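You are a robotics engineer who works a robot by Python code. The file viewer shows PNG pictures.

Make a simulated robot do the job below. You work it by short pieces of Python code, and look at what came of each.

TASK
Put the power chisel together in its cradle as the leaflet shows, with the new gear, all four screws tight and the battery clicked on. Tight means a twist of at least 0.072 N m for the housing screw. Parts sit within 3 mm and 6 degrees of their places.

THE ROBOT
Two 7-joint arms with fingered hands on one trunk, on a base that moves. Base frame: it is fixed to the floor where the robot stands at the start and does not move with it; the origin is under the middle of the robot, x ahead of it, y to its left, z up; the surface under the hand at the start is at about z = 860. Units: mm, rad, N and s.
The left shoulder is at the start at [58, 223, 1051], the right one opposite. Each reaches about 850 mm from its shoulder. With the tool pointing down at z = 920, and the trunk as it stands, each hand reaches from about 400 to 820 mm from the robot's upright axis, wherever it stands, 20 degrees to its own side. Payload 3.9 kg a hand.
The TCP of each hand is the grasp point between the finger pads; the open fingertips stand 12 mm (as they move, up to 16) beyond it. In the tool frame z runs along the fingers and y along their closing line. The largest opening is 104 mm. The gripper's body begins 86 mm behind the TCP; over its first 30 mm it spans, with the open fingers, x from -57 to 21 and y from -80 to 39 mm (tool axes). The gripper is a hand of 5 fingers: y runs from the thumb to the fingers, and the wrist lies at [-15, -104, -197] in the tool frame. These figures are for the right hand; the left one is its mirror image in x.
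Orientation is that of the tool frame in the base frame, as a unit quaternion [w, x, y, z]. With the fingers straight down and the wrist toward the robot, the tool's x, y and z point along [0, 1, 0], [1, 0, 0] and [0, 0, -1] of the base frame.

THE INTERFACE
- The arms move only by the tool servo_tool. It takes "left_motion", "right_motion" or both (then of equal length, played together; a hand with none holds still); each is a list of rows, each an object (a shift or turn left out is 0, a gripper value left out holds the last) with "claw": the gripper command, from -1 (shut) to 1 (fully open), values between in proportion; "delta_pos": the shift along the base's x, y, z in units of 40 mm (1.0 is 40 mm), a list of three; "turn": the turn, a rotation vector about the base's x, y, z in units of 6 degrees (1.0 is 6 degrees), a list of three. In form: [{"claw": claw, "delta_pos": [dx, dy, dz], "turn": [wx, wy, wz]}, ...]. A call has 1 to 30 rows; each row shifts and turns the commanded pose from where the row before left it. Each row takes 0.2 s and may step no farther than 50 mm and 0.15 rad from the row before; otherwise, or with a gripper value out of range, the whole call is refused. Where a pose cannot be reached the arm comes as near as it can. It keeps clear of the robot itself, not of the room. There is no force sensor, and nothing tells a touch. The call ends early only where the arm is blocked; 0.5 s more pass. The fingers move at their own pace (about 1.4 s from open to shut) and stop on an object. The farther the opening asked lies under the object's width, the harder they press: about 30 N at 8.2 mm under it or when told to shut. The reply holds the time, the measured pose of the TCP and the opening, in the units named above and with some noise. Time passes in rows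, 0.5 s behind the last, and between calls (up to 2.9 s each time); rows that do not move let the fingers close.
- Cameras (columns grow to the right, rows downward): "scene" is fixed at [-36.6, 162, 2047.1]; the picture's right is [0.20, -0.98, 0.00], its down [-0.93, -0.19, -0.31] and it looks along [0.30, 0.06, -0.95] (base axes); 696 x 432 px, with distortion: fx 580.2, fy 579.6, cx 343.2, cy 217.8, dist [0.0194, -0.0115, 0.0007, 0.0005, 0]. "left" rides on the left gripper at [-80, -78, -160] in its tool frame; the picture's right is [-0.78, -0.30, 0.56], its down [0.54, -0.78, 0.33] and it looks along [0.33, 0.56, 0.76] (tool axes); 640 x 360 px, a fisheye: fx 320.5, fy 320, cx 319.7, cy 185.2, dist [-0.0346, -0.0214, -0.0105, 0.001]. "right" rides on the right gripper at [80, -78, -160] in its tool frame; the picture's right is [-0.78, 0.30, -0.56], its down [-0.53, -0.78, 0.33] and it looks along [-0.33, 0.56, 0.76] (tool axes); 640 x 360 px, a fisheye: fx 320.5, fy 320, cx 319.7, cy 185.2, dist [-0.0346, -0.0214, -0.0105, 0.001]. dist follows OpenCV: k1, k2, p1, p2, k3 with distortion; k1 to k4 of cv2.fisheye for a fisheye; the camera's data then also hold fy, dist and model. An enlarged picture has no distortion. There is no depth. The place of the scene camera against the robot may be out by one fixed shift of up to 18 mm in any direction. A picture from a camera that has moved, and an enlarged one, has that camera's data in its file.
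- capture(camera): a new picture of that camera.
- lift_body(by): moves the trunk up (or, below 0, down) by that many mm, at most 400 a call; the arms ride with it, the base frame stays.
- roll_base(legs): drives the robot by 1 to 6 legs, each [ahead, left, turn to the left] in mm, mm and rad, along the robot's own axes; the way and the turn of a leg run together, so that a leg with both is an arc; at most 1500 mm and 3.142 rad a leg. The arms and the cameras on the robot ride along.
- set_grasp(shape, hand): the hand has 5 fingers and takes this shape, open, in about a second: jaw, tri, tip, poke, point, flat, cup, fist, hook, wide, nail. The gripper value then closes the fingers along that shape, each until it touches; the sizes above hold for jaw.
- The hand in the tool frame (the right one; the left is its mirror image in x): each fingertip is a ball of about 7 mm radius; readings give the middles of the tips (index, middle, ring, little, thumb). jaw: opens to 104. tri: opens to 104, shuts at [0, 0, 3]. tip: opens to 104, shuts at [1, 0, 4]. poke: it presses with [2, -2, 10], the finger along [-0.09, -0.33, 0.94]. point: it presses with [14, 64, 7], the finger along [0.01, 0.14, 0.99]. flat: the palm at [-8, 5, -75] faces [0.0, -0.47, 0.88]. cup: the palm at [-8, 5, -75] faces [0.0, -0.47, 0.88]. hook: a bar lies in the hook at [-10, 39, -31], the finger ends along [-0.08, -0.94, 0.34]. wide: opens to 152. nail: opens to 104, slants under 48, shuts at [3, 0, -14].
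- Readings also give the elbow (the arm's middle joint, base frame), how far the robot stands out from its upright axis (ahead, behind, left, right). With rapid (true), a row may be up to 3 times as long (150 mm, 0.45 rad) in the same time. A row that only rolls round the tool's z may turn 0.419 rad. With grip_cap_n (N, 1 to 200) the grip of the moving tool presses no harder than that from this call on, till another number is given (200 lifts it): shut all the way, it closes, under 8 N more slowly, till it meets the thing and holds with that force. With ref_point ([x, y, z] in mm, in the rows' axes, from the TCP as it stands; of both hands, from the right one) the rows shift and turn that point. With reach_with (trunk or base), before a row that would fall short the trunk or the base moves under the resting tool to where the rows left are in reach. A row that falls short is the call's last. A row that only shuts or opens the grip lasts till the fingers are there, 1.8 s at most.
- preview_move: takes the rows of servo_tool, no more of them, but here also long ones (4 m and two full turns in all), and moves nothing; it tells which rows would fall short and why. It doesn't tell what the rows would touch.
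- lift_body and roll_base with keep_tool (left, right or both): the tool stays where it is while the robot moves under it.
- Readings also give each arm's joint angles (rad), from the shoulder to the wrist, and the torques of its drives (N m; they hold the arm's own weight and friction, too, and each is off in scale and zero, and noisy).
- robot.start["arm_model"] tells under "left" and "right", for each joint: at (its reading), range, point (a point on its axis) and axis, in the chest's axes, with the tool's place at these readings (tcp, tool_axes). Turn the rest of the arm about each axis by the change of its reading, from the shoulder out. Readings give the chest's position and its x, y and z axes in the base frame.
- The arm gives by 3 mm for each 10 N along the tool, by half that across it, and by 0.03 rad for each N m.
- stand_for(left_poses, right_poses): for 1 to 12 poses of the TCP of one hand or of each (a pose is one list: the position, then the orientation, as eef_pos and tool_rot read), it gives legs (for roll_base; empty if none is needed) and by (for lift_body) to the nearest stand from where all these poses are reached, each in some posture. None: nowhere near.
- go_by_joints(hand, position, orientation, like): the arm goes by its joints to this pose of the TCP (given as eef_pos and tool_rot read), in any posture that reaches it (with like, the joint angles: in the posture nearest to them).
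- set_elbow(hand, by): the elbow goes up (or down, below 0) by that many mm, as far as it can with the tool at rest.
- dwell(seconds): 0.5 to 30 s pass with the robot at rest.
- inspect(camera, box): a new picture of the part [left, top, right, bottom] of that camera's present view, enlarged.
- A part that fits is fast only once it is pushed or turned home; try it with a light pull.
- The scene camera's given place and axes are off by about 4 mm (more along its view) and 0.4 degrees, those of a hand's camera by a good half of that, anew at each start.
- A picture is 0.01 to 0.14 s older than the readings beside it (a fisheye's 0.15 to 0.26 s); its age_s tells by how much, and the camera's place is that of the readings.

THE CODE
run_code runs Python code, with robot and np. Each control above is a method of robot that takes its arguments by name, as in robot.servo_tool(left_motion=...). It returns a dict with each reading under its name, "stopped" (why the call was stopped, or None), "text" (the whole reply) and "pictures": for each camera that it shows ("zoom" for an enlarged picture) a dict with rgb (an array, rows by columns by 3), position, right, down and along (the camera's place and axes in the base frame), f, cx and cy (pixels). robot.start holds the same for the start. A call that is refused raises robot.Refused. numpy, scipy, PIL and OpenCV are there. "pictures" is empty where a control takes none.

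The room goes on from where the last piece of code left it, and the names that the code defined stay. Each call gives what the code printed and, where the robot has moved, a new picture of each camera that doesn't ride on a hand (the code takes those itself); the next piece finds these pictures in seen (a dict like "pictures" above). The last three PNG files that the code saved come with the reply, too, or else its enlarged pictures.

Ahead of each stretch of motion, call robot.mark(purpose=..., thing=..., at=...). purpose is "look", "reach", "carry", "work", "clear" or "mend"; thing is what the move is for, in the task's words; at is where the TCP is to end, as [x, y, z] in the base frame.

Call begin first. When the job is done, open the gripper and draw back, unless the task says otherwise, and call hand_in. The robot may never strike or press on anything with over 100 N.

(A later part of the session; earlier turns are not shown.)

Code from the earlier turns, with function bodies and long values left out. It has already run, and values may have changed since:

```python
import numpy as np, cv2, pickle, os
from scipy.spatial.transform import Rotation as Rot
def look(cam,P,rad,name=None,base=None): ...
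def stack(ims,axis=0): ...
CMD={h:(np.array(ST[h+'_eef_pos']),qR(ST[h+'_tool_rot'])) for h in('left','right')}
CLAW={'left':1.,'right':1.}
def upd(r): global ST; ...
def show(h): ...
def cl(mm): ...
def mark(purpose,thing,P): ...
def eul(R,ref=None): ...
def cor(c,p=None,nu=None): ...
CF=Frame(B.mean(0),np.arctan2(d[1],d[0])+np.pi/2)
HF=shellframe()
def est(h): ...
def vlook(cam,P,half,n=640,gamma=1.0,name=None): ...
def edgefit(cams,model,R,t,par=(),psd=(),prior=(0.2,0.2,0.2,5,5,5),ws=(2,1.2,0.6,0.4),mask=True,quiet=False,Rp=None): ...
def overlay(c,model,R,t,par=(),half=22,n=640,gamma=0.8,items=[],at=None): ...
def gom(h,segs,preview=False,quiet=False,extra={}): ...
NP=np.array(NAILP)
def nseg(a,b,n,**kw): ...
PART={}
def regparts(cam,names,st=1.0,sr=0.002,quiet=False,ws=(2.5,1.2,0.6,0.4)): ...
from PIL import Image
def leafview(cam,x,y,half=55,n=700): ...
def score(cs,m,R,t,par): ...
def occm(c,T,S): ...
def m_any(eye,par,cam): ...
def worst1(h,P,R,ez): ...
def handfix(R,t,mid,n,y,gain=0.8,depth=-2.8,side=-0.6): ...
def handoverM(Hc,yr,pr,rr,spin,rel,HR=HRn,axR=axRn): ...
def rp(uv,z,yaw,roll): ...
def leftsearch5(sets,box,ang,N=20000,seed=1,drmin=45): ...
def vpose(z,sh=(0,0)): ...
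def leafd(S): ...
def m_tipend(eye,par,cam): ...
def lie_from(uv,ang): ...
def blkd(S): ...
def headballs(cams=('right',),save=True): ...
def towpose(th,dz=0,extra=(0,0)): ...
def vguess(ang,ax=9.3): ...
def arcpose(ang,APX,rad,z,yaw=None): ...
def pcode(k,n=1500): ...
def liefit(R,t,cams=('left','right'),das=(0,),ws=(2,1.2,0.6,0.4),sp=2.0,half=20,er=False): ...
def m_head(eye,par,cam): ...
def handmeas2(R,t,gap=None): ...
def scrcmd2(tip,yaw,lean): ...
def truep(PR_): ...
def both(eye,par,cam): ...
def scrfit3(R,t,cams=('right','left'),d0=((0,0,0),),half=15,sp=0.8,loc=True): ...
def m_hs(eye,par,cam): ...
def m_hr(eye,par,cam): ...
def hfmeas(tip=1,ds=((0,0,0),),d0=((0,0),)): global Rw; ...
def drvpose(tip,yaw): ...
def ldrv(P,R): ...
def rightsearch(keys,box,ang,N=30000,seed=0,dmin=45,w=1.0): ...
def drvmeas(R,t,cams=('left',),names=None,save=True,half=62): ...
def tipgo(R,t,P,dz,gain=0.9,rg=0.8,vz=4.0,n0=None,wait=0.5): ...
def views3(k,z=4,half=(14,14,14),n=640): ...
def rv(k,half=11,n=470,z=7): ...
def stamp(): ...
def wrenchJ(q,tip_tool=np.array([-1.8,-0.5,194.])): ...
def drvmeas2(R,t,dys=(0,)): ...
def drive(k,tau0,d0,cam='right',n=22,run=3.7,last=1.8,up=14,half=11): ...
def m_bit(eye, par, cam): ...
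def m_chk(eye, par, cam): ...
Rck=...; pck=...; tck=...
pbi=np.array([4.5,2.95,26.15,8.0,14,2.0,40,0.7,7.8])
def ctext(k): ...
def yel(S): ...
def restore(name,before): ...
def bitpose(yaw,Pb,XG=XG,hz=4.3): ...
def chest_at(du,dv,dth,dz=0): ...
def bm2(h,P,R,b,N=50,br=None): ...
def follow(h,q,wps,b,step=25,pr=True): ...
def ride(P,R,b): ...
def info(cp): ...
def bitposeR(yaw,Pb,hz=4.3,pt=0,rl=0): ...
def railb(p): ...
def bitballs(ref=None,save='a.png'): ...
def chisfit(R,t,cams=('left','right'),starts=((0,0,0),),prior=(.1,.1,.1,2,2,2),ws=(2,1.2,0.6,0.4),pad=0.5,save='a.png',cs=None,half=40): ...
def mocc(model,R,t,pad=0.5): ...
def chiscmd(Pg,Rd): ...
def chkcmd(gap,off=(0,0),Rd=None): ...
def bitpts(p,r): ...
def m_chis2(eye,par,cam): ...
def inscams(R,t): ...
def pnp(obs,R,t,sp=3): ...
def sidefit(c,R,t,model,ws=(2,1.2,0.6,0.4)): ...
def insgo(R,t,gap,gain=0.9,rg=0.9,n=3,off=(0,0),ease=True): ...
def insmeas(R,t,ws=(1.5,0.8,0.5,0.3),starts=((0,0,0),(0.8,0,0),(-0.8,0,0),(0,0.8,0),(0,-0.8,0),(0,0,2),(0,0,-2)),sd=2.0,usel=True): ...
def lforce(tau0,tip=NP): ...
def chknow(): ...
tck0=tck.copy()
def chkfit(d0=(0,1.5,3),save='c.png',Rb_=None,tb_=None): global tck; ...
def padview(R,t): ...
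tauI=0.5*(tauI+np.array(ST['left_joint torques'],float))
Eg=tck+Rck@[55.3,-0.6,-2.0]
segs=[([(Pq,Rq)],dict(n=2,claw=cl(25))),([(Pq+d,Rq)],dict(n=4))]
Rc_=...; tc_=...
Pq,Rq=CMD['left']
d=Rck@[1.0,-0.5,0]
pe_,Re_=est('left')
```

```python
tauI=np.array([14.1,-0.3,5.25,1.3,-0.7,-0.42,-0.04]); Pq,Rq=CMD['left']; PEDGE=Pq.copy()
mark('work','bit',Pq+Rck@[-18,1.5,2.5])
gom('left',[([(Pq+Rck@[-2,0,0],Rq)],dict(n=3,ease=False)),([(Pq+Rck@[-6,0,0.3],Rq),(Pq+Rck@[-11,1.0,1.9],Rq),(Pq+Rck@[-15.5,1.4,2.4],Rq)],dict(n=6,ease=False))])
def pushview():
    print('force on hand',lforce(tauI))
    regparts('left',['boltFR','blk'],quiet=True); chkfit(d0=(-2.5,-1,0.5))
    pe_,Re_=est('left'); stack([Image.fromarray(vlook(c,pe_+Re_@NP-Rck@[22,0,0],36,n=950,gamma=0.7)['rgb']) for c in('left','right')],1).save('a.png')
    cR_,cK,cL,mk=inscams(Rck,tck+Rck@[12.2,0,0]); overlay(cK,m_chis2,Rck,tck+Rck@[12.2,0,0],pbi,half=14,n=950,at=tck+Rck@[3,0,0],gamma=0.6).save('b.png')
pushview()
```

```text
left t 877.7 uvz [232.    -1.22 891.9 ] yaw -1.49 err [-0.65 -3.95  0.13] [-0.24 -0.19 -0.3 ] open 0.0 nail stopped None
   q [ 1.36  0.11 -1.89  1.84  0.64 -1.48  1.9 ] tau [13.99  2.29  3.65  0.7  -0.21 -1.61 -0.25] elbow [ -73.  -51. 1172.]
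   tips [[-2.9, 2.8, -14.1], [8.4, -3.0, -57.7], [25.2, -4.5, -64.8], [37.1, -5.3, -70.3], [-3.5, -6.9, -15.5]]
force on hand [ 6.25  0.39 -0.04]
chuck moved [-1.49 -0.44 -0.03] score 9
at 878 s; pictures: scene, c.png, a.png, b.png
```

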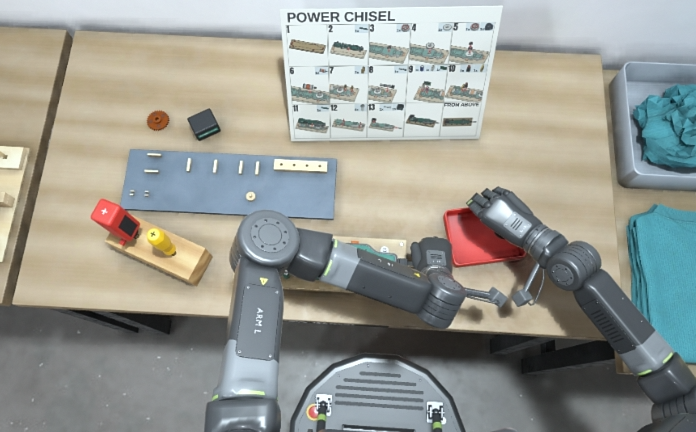

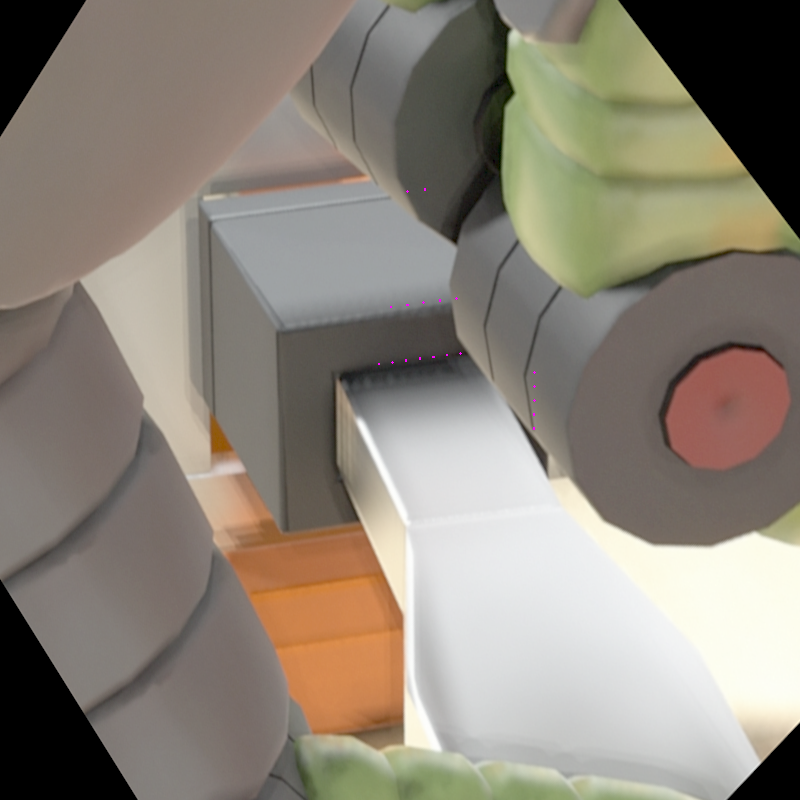

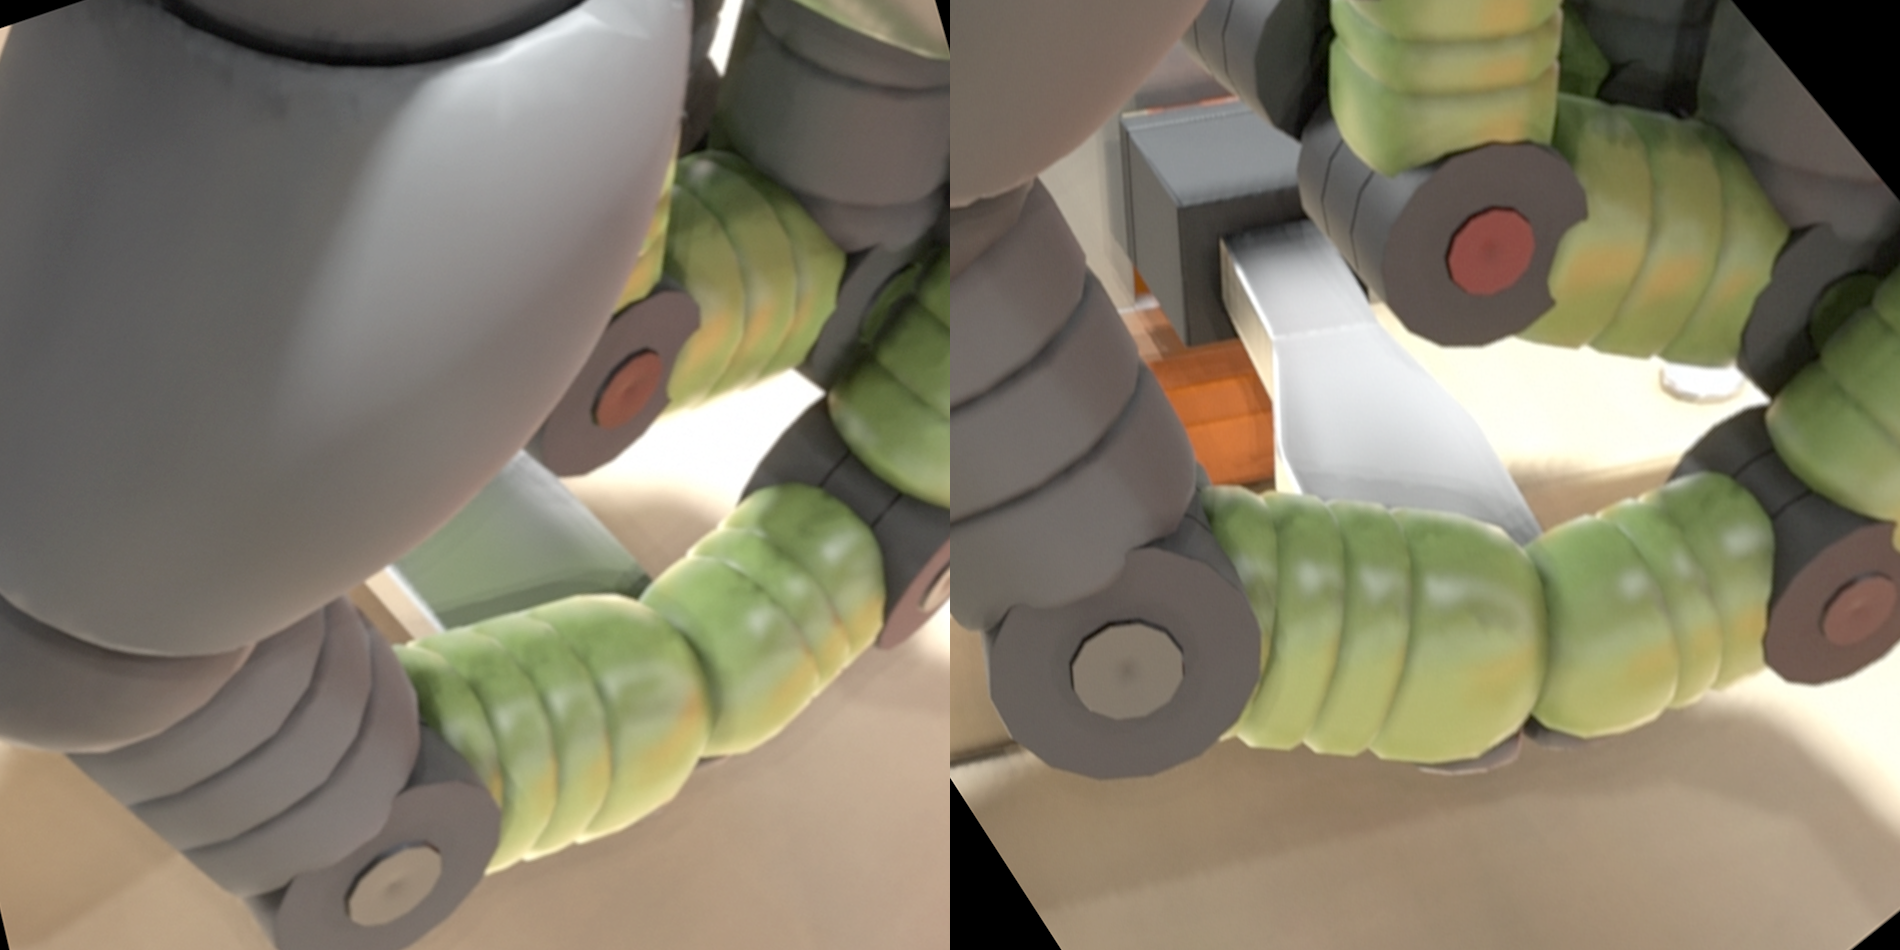

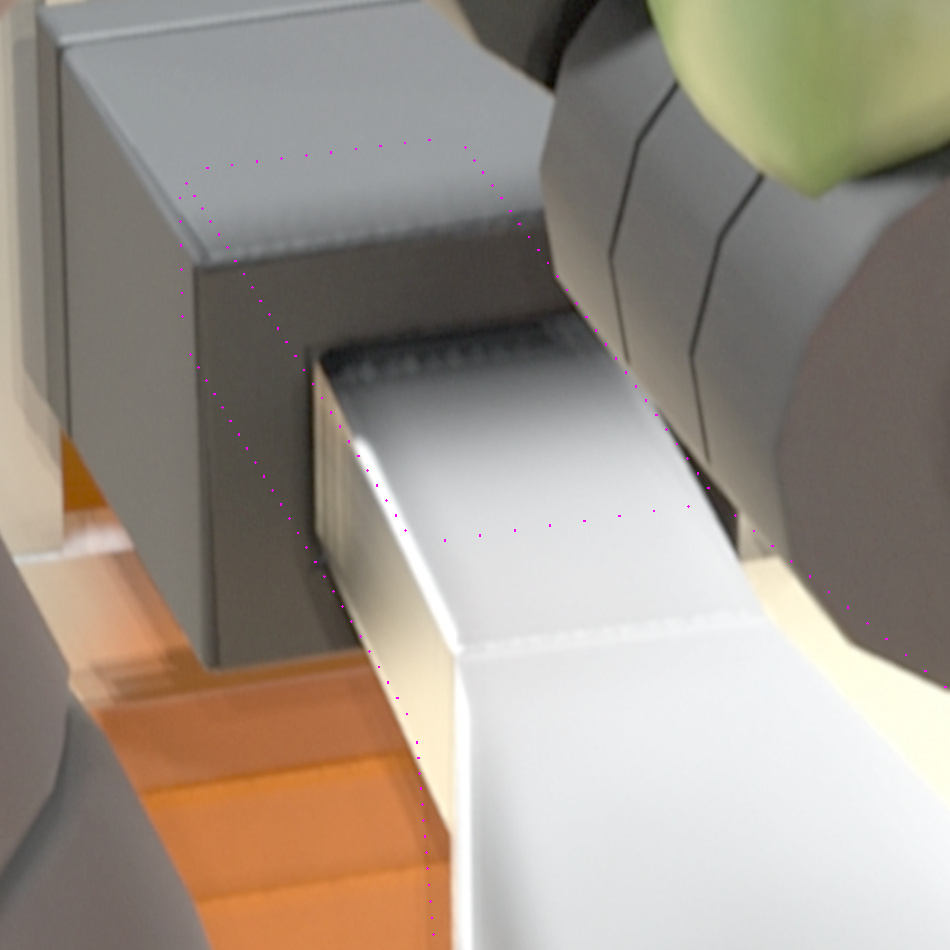

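```python
def mvis(model,R,t,S):
    cache={}
    def m(eye,par,cam):
        E=model(eye,par,cam); key=tuple(np.round(eye,3))
        if key not in cache: cache[key]=[occm(t+R@eye,e['P']@R.T+t,S)>0 for e in E]
        out=[]
        for e,ok in zip(E,cache[key]):
            if len(ok)==len(e['P']) and ok.sum()>=2: e=dict(e); e['P']=e['P'][ok]; e['T']=e['T'][ok]; out.append(e)
        return out
    return m
def chkfit2(d0=(-2.5,-1,0.5,2),save='c.png'):
    """plunger's place from the chuck's near edges only"""
    global tck
    base=regparts('right',['blk','boltBR','boltFR','Lnn','Lnf'],quiet=True); c=cor(look('right',tck0,26,base=base)); c.update({a:cor(base)[a] for a in('position','right','down','along')})
    def mk(eye,par,cam):
        W,H,L,w,h,Lb=par
        return [nseg([-12,-W,H],[0,-W,H],12,wt=.7),nseg([0,-W,-H],[0,-W,H],14,wt=1),nseg([0,-W,H],[0,1,H],10,wt=1),nseg([0,-W,-H],[0,-3,-H],6,wt=1),nseg([-12,-W,-H],[0,-W,-H],12,wt=1),nseg([-Lb,-W,-H+3],[-Lb,-W,H-4],8,wt=.6)]
    best=None
    for d in d0:
        R2,t2,_=edgefit([c],mk,Rck,tck0+Rck@[d,0,0],pck,psd=[1e-3]*6,prior=(1e-5,1e-5,1e-5,1.5,.5,.12),ws=(1.0,0.6,0.4,0.3),mask=False,quiet=True); sc=score([c],mk,R2,t2,pck)
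        if best is None or sc>best[0]: best=(sc,t2)
    tck=best[1]; PART['chk']=(Rck,tck,pck); print('chuck moved',Rck.T@(tck-tck0),'score %.0f'%best[0]); overlay(c,mk,Rck,tck,pck,half=24,n=800,at=tck0+Rck@[-3,0,0],gamma=0.55).save(save); return c
c=chkfit2()
cB=cor(look('right',tck+Rck@[25,0,0],40)); 
base=regparts('right',['blk','boltBR','boltFR','Lnn','Lnf'],quiet=True); cB=cor(look('right',tck+Rck@[22,0,0],40,base=base)); cB.update({a:cor(base)[a] for a in('position','right','down','along')})
def m_sh(eye,par,cam):
    w,h,L,W,xs,hs,xe,he,we=par
    return [nseg([-13,-w,h],[0,-w,h],12,wt=.5),nseg([-13,-w,-h],[0,-w,-h],12),nseg([0,-w,h],[0,w,h],9,wt=.7),nseg([0,-w,-h],[xs,-W,-2.3],12),nseg([0,w,h],[xs,W,2.3],12),nseg([xs,W,2.3],[26,W,2.1],10),nseg([-5,w,h],[0,w,h],5)]
best=None
for dx in(14.5,16,17.5):
    for pt in(2,4,6):
        R1=Rck@Rot.from_euler('ZY',[-2,pt],degrees=True).as_matrix(); t1=tck+Rck@[dx,-0.3,-np.radians(pt)*(dx+6)+0.3]
        R2,t2,_=edgefit([cB],m_sh,R1,t1,pbi,psd=[.005]*9,prior=(.02,.03,.03,1.0,.4,.4),ws=(1.2,0.6,0.4,0.3),mask=False,quiet=True); sc=score([cB],m_sh,R2,t2,pbi)
        print(dx,pt,round(sc),Rck.T@(t2+R2@[-28.2,0,0]-tck),eul(R2,Rck))
        if best is None or sc>best[0]: best=(sc,R2,t2)
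_,Rc_,tc_=best
overlay(cB,m_chis2,Rc_,tc_,pbi,half=32,n=1100,at=tck+Rck@[28,0,0],gamma=0.7).save('a.png')
regparts('left',['boltFR','blk'],quiet=True); Bs=padview(Rc_,tc_); print([CF.l(b) for b in Bs],CF.l(tc_+Rc_@[40,0,0]))
```

```text
chuck moved [-0.49  0.22  0.04] score 41
14.5 2 51 [-12.37   0.15   0.81] [-2.16  4.03 -0.09]
14.5 4 50 [-13.14   0.17   0.78] [-1.83  4.65 -0.11]
14.5 6 52 [-13.93   0.14   0.88] [-1.38  5.52 -0.11]
16 2 50 [-11.81   0.14   0.83] [-2.38  3.7  -0.16]
16 4 50 [-12.58   0.2    0.7 ] [-2.11  4.19 -0.18]
16 6 49 [-13.38   0.23   0.67] [-1.74  4.86 -0.16]
17.5 2 50 [-11.29   0.11   0.89] [-2.56  3.44 -0.23]
17.5 4 50 [-12.07   0.18   0.71] [-2.28  3.9  -0.25]
17.5 6 49 [-12.91   0.24   0.61] [-1.94  4.5  -0.24]
   index in bit axes [44.44  2.5   5.96] by reading [43.7   4.51  5.27]
   thumb in bit axes [44.66 -5.53  7.21] by reading [44.27 -5.17  6.82]
[array([236.4 ,   0.03, 904.79]), array([236.46,  -8.01, 906.  ])] [231.33  -2.28 899.28]
at 878 s; pictures: c.png, a.png
```

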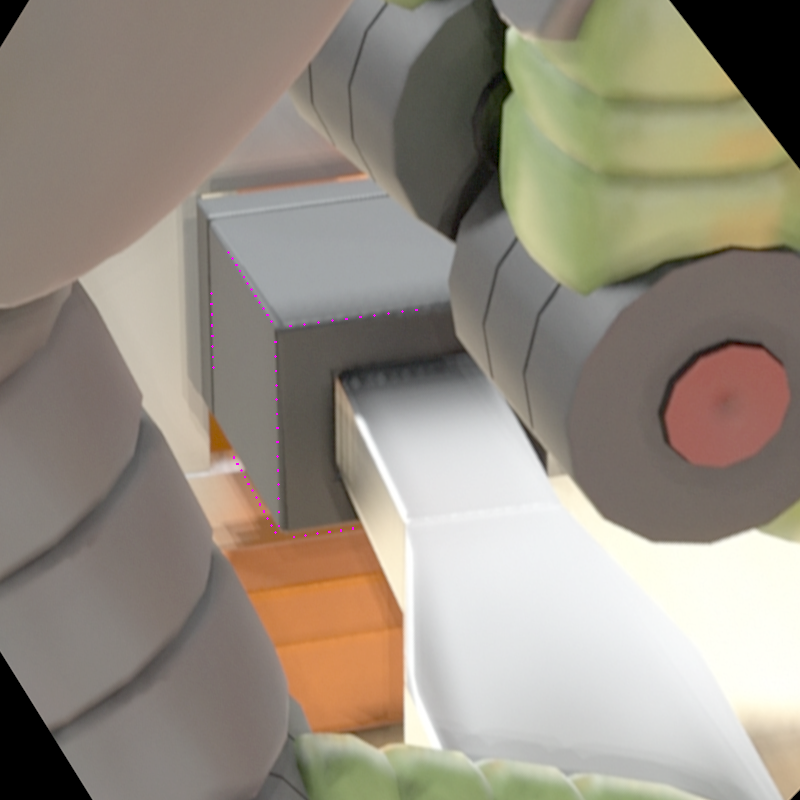

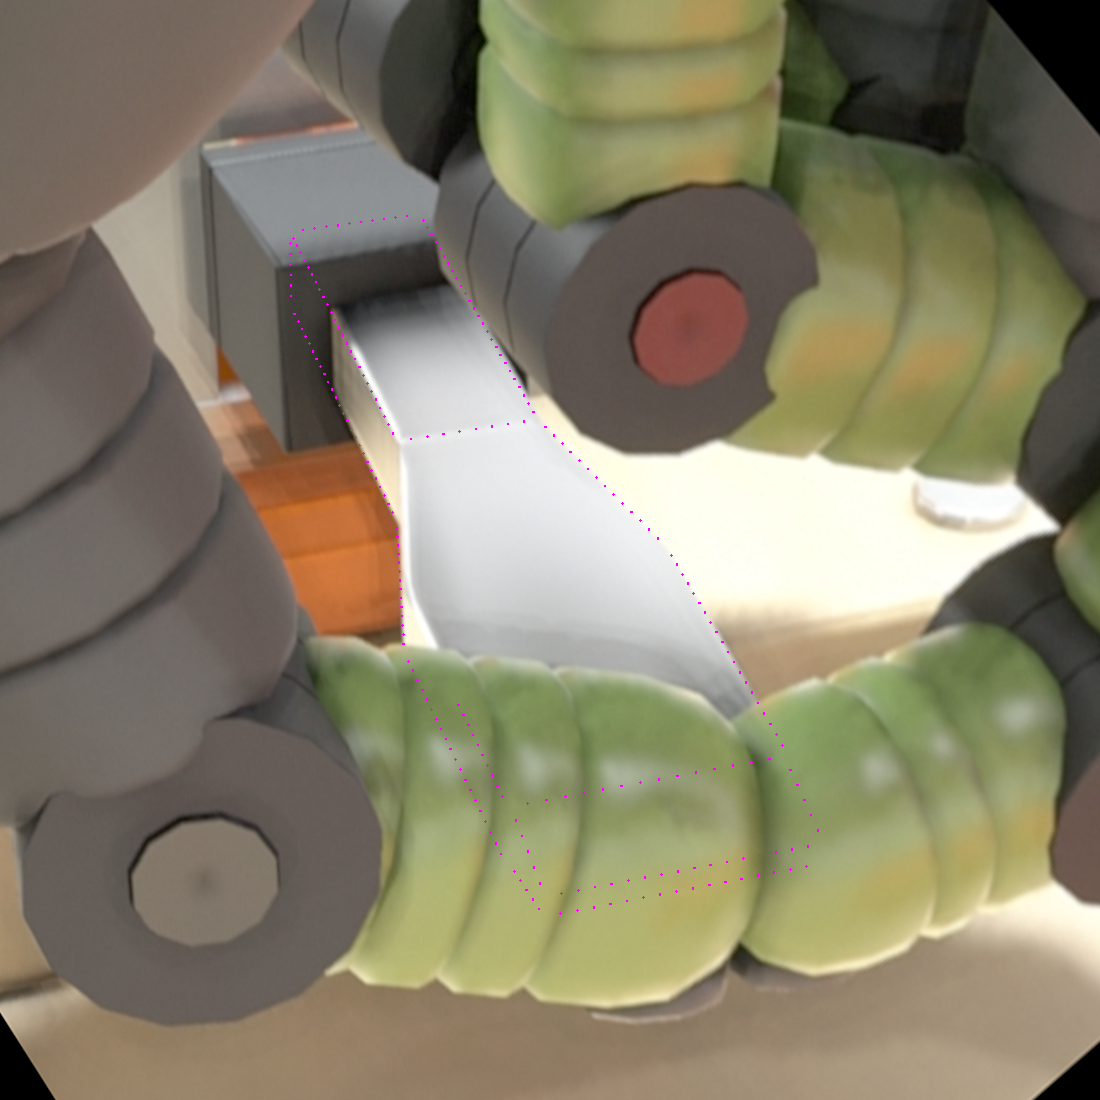

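```python
for k in('cam','plunger','pl0','g1','g2','brgA','yellow','cap','motor'):
    R,t,p=PART[k]; print(k,HF.l(t),eul(R,HF.R),p)
stack([leafview('scene',x,y,half=40,n=640) for x,y in((0.5,0.78),(0.7,0.78),(0.9,0.78))],1).save('a.png')
stack([leafview('scene',x,y,half=40,n=640) for x,y in((0.1,0.47),(0.3,0.47),(0.5,0.47))],1).save('b.png')
stack([leafview('scene',x,y,half=40,n=900) for x,y in((0.7,0.47),(0.9,0.47))],1).save('c.png')
```

```text
cam [-210.73  177.77  877.6 ] [17.24  0.    0.  ] [12.62  1.5   8.  ]
plunger [150.81   0.36 904.92] [-0.72 -0.11 -0.11] [11.8  11.85 73.67 16.62 14.35 92.72]
Traceback (most recent call last):
  File "code655", line 2, in <module>
    R,t,p=PART[k]; print(k,HF.l(t),eul(R,HF.R),p)
          ~~~~^^^
KeyError: 'pl0'
at 878 s; pictures: none, as the robot has not moved
```

```python
print({k:(HF.l(v[1]).round(1).tolist(),np.round(eul(v[0],HF.R),1).tolist(),np.round(v[2],1).tolist()) for k,v in PART.items() if k in('g1','g2','brgA','yellow','cap','motor','cam')})
stack([leafview('scene',x,y,half=42,n=640) for x,y in((0.5,0.74),(0.7,0.74),(0.9,0.74))],1).save('a.png')
stack([leafview('scene',x,y,half=42,n=640) for x,y in((0.1,0.45),(0.3,0.45),(0.5,0.45))],1).save('b.png')
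stack([leafview('scene',x,y,half=42,n=900) for x,y in((0.7,0.45),(0.9,0.45))],1).save('c.png')
```

```text
{'yellow': ([-10.1, 0.0, 882.0], [0.4, -0.1, -0.0], [8.5, 29.8, 31.9]), 'motor': ([92.9, 0.1, 903.0], [0.4, 0.1, 0.0], [17.1, 59.8, 16.0, 37.2]), 'cap': ([-45.5, -10.4, 881.8], [-0.0, 0.7, -1.0], [7.8, 29.7, 6.2]), 'brgA': ([-270.6, 132.8, 877.6], [0.0, 0.0, 0.0], []), 'cam': ([-210.7, 177.8, 877.6], [17.2, 0.0, 0.0], [12.6, 1.5, 8.0]), 'g1': ([169.5, 0.5, 881.7], [0.1, 0.1, 0.2], [9.8, 21.7, 17.1, 27.2, 4.1]), 'g2': ([213.0, -0.3, 881.7], [0.1, 0.1, 0.2], [9.8, 21.7, 17.1, 27.2, 4.1])}
at 878 s; pictures: a.png, b.png, c.png
```

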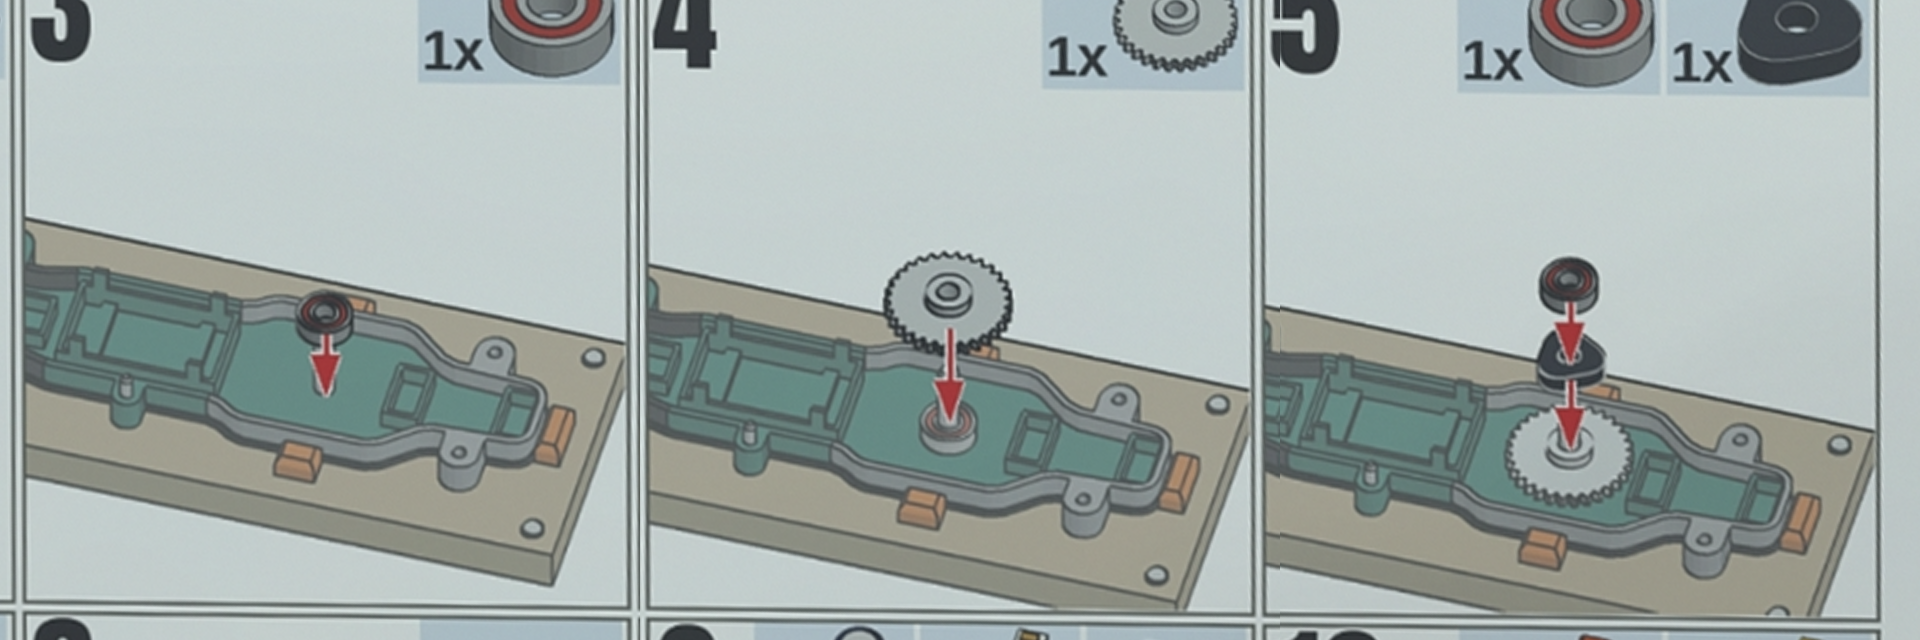

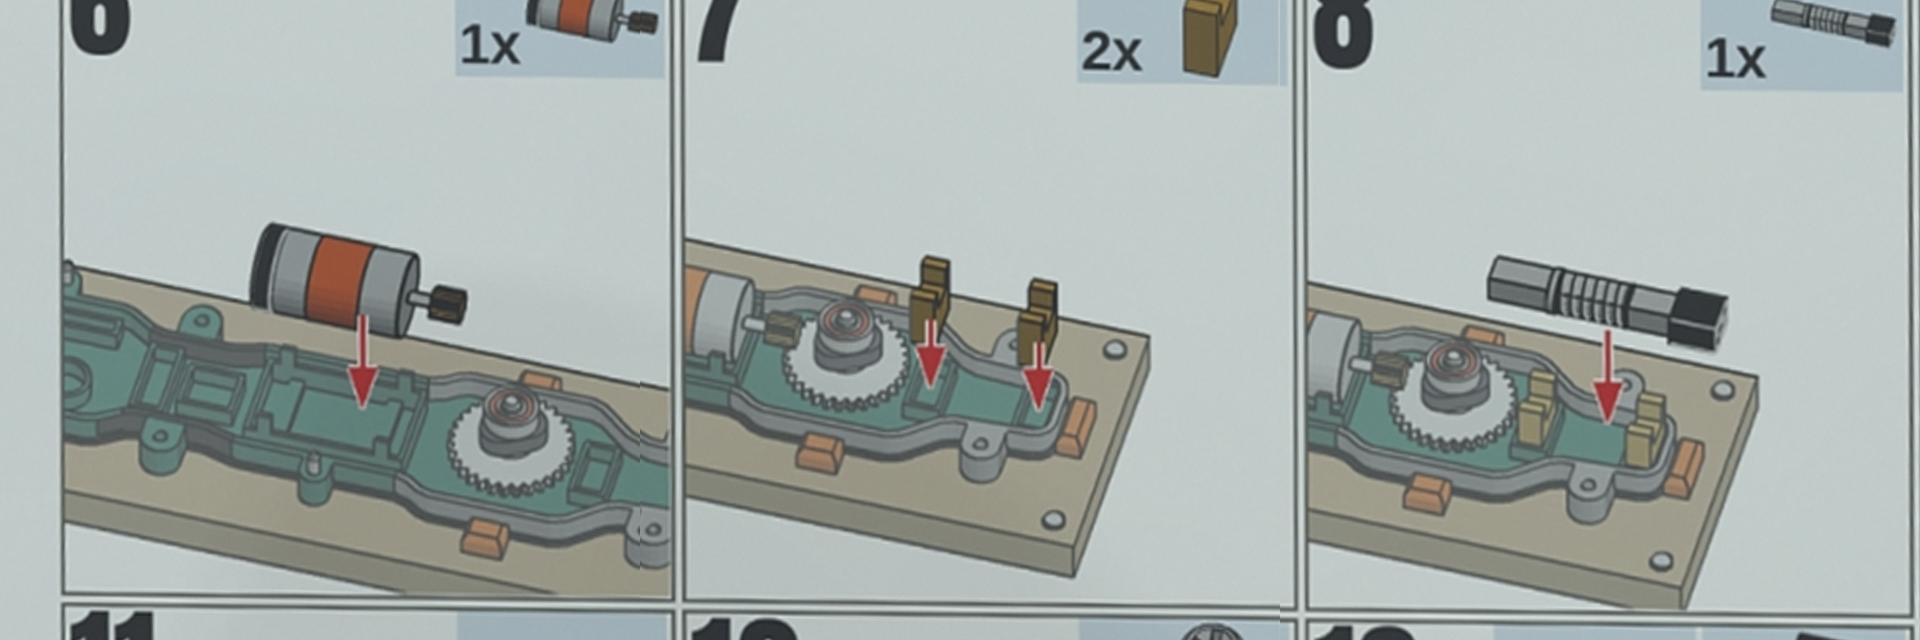

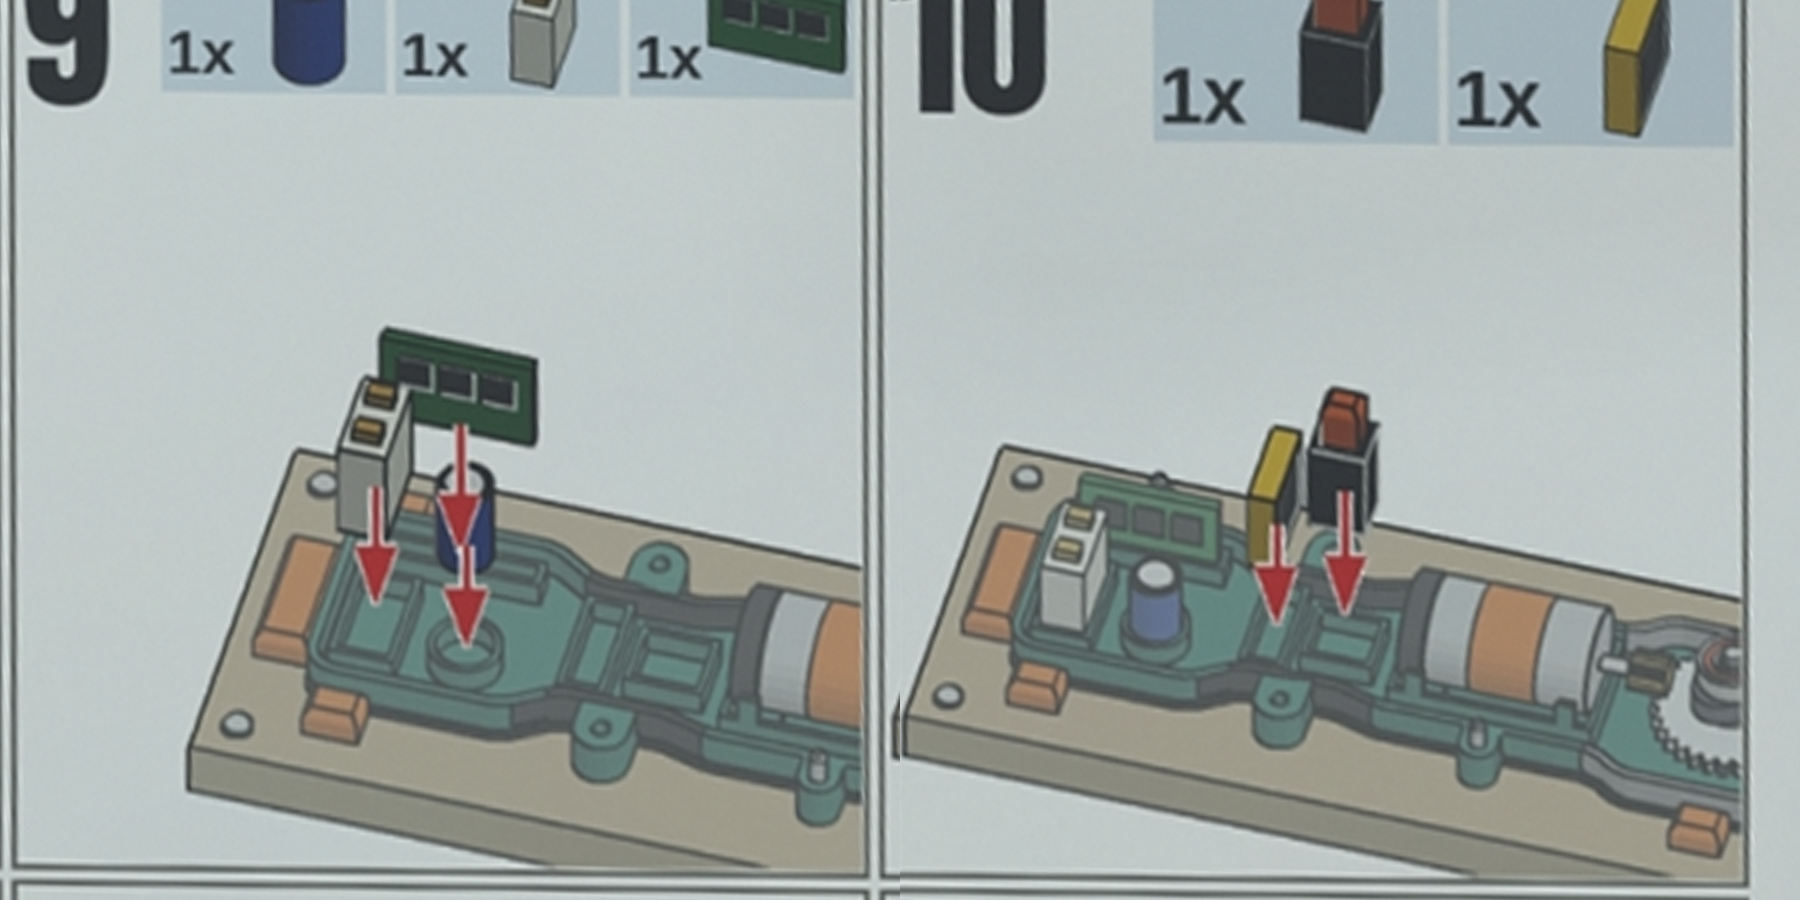

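```python
Pq,Rq=CMD['left']
mark('mend','bit',Pq+Rck@[8.5,0.8,-5.8])
gom('left',[([(Pq+Rck@[6.5,0.3,-0.5],Rq),(Pq+Rck@[8.5,0.8,-5.8],Rq)],dict(n=4))])
print('force on hand',lforce(tauI))
def seatmeas(starts=((14.5,3.5),(16,3.5),(13,2.5))):
    chkfit2(); base=regparts('right',['blk','boltBR','boltFR','Lnn','Lnf'],quiet=True); cB=cor(look('right',tck+Rck@[22,0,0],40,base=base)); cB.update({a:cor(base)[a] for a in('position','right','down','along')})
    regparts('left',['boltFR','blk'],quiet=True); cL=cor(look('left',tck+Rck@[48,0,0],34)); best=None
    for dx,pt in starts:
        R1=Rck@Rot.from_euler('ZY',[-1.5,pt],degrees=True).as_matrix(); t1=tck+Rck@[dx,-0.3,-np.radians(pt)*(dx+6)+0.3]
        R2,t2,_=edgefit([cB],m_sh,R1,t1,pbi,psd=[.005]*9,prior=(.02,.015,.03,1.0,.4,.25),ws=(1.2,0.6,0.4,0.3),mask=False,quiet=True); sc=score([cB],m_sh,R2,t2,pbi)
        print('  ',dx,pt,round(sc),Rck.T@(t2+R2@[-28.2,0,0]-tck),eul(R2,Rck))
        if best is None or sc>best[0]: best=(sc,R2,t2)
    _,R2,t2=best
    stack([overlay(cB,m_chis2,R2,t2,pbi,half=32,n=950,at=tck+Rck@[28,0,0],gamma=0.7),overlay(cL,m_chis2,R2,t2,pbi,half=28,n=950,at=tck+Rck@[50,0,0],gamma=0.7)],1).save('a.png')
    Bs=padview(R2,t2); print('balls',[CF.l(b) for b in Bs],'edge',CF.l(t2+R2@[40,0,0])); return R2,t2
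Rc_,tc_=seatmeas()
```

```text
left t 879.0 uvz [237.19  -0.25 884.5 ] yaw -1.32 err [-3.97 -3.69 -1.47] [-0.22 -0.03 -0.14] open 0.0 nail stopped None
   q [ 1.34  0.09 -1.89  1.81  0.63 -1.48  1.9 ] tau [13.59 -0.7   5.18  1.61 -0.77 -0.43  0.04] elbow [ -65.  -54. 1172.]
   tips [[-2.9, 2.8, -14.1], [8.4, -3.0, -57.7], [25.2, -4.5, -64.8], [37.1, -5.3, -70.3], [-3.3, -7.1, -15.1]]
force on hand [-0.19 -0.   -0.22]
chuck moved [-0.91  0.51  0.05] score 26
   14.5 3.5 35 [-12.5   -0.24   0.45] [-1.56  3.37  0.02]
   16 3.5 35 [-12.26  -0.23   0.46] [-1.69  3.32 -0.04]
   13 2.5 16 [-15.43  -1.07   0.46] [0.82 2.08 0.35]
   index in bit axes [49.76  4.73 -2.92] by reading [49.56  6.37 -2.36]
   thumb in bit axes [48.99 -2.92 -2.46] by reading [50.05 -3.51 -1.21]
balls [array([242.27,   1.76, 897.93]), array([241.23,  -5.86, 898.4 ])] edge [232.52  -2.61 901.39]
at 879 s; pictures: scene, c.png, a.png
```

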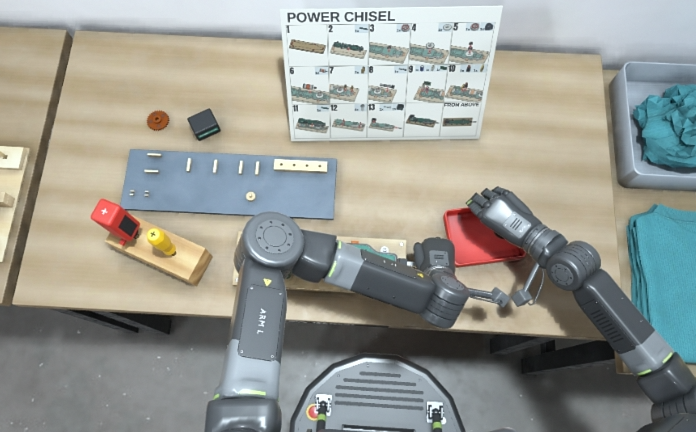

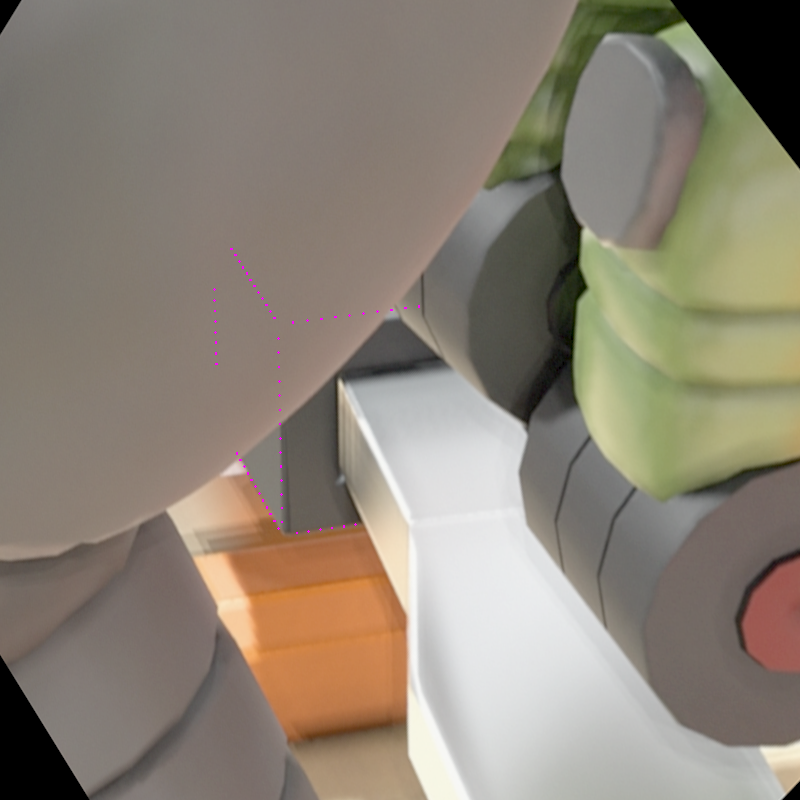

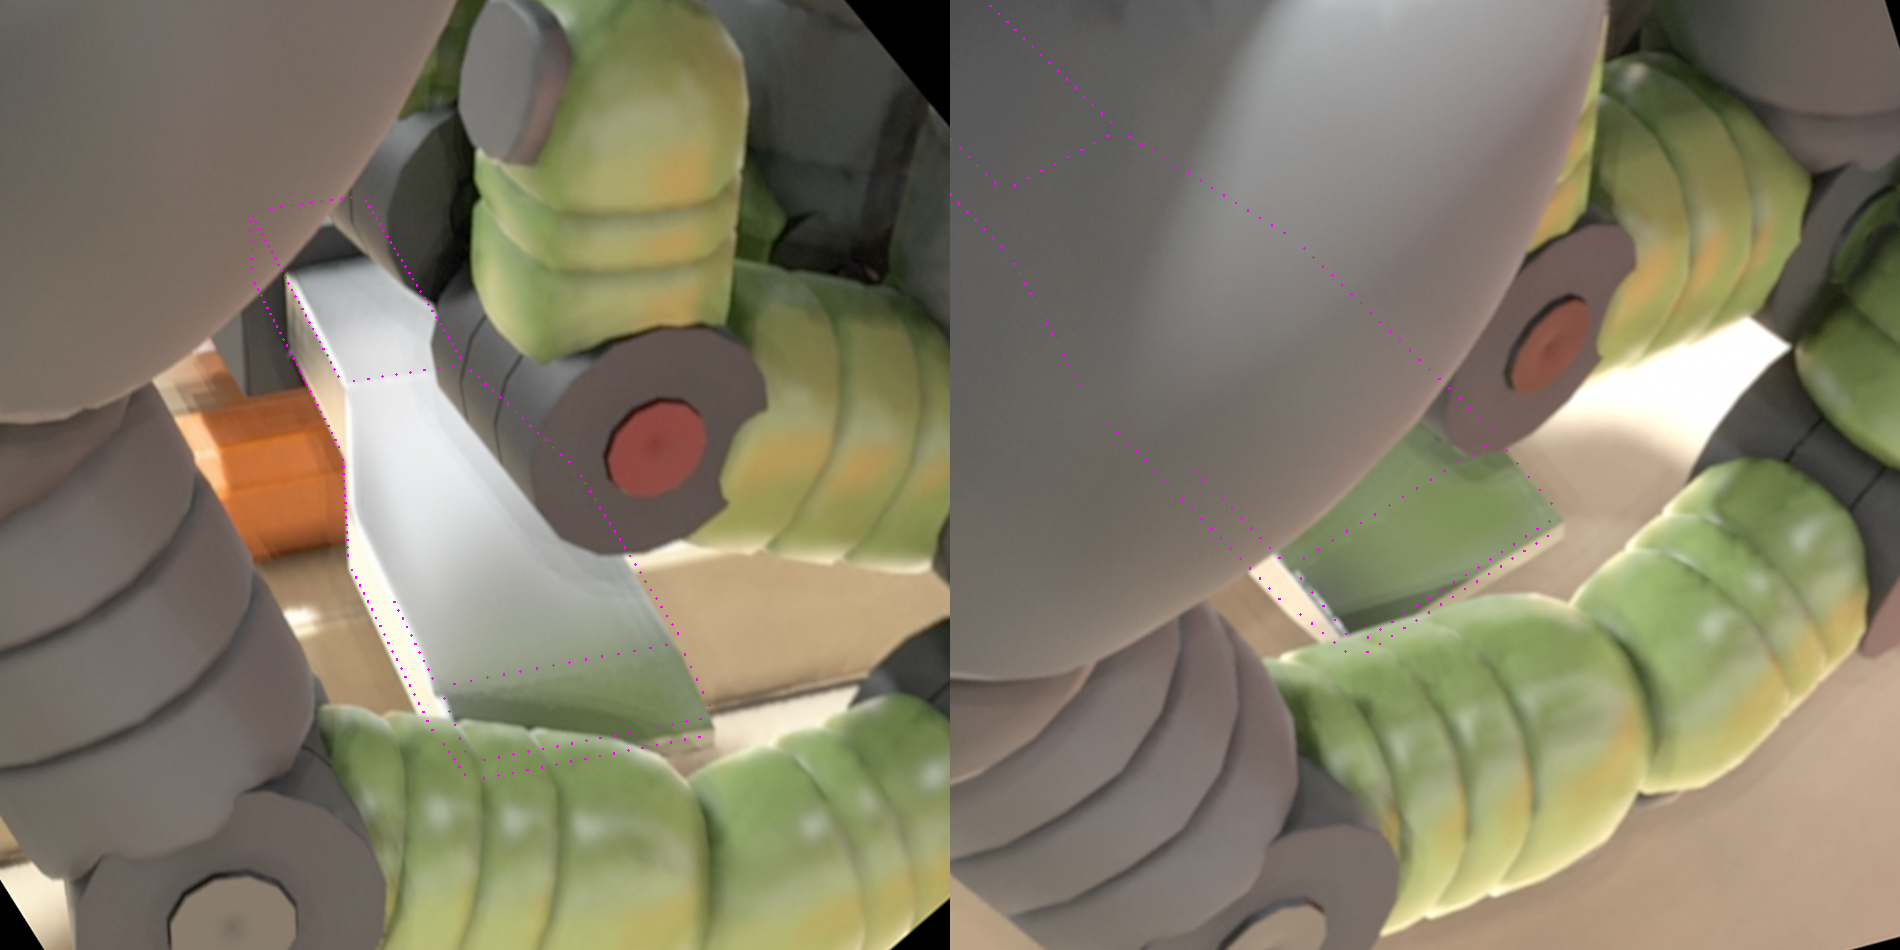

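```python
Pq,Rq=CMD['left']
mark('work','bit',Pq+Rck@[-6.8,0.6,2.4])
gom('left',[([(Pq+Rck@[-2.5,0,0.3],Rq),(Pq+Rck@[-6.8,0.6,2.4],Rq)],dict(n=6,ease=False))])
print('force on hand',lforce(tauI))
Rc_,tc_=seatmeas(starts=((12.2,0),(12.2,2),(14,1),(15.5,3),(12.2,-2)))
```

```text
left t 880.6 uvz [231.5    1.68 886.7 ] yaw -1.32 err [-2.86 -2.44 -1.67] [-0.15 -0.12 -0.14] open 0.0 nail stopped None
   q [ 1.35  0.11 -1.89  1.83  0.63 -1.48  1.89] tau [13.83  0.54  4.44  1.31 -0.73 -0.9  -0.04] elbow [ -72.  -52. 1172.]
   tips [[-2.9, 2.8, -14.1], [8.4, -3.0, -57.7], [25.2, -4.5, -64.8], [37.1, -5.3, -70.3], [-3.3, -7.1, -15.1]]
force on hand [ 2.04 -0.6  -0.09]
chuck moved [-0.87  0.46  0.02] score 38
   12.2 0 39 [-15.22  -0.16   0.17] [-1.31  0.17 -0.11]
   12.2 2 43 [-16.07  -0.13   0.67] [-0.97  2.2  -0.11]
   14 1 38 [-14.9   -0.05   0.51] [-1.56  1.26 -0.32]
   15.5 3 38 [-15.72  -0.13   0.64] [-0.97  2.34 -0.3 ]
   12.2 -2 36 [-14.33  -0.17  -0.26] [-1.7  -1.71 -0.18]
   index in bit axes [47.14  4.24 -2.69] by reading [46.53  6.27 -3.11]
   thumb in bit axes [47.08 -3.96 -1.06] by reading [46.95 -3.61 -1.99]
balls [array([236.25,   2.24, 900.03]), array([236.01,  -5.96, 901.66])] edge [229.09  -1.8  902.98]
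at 881 s; pictures: scene, c.png, a.png
```

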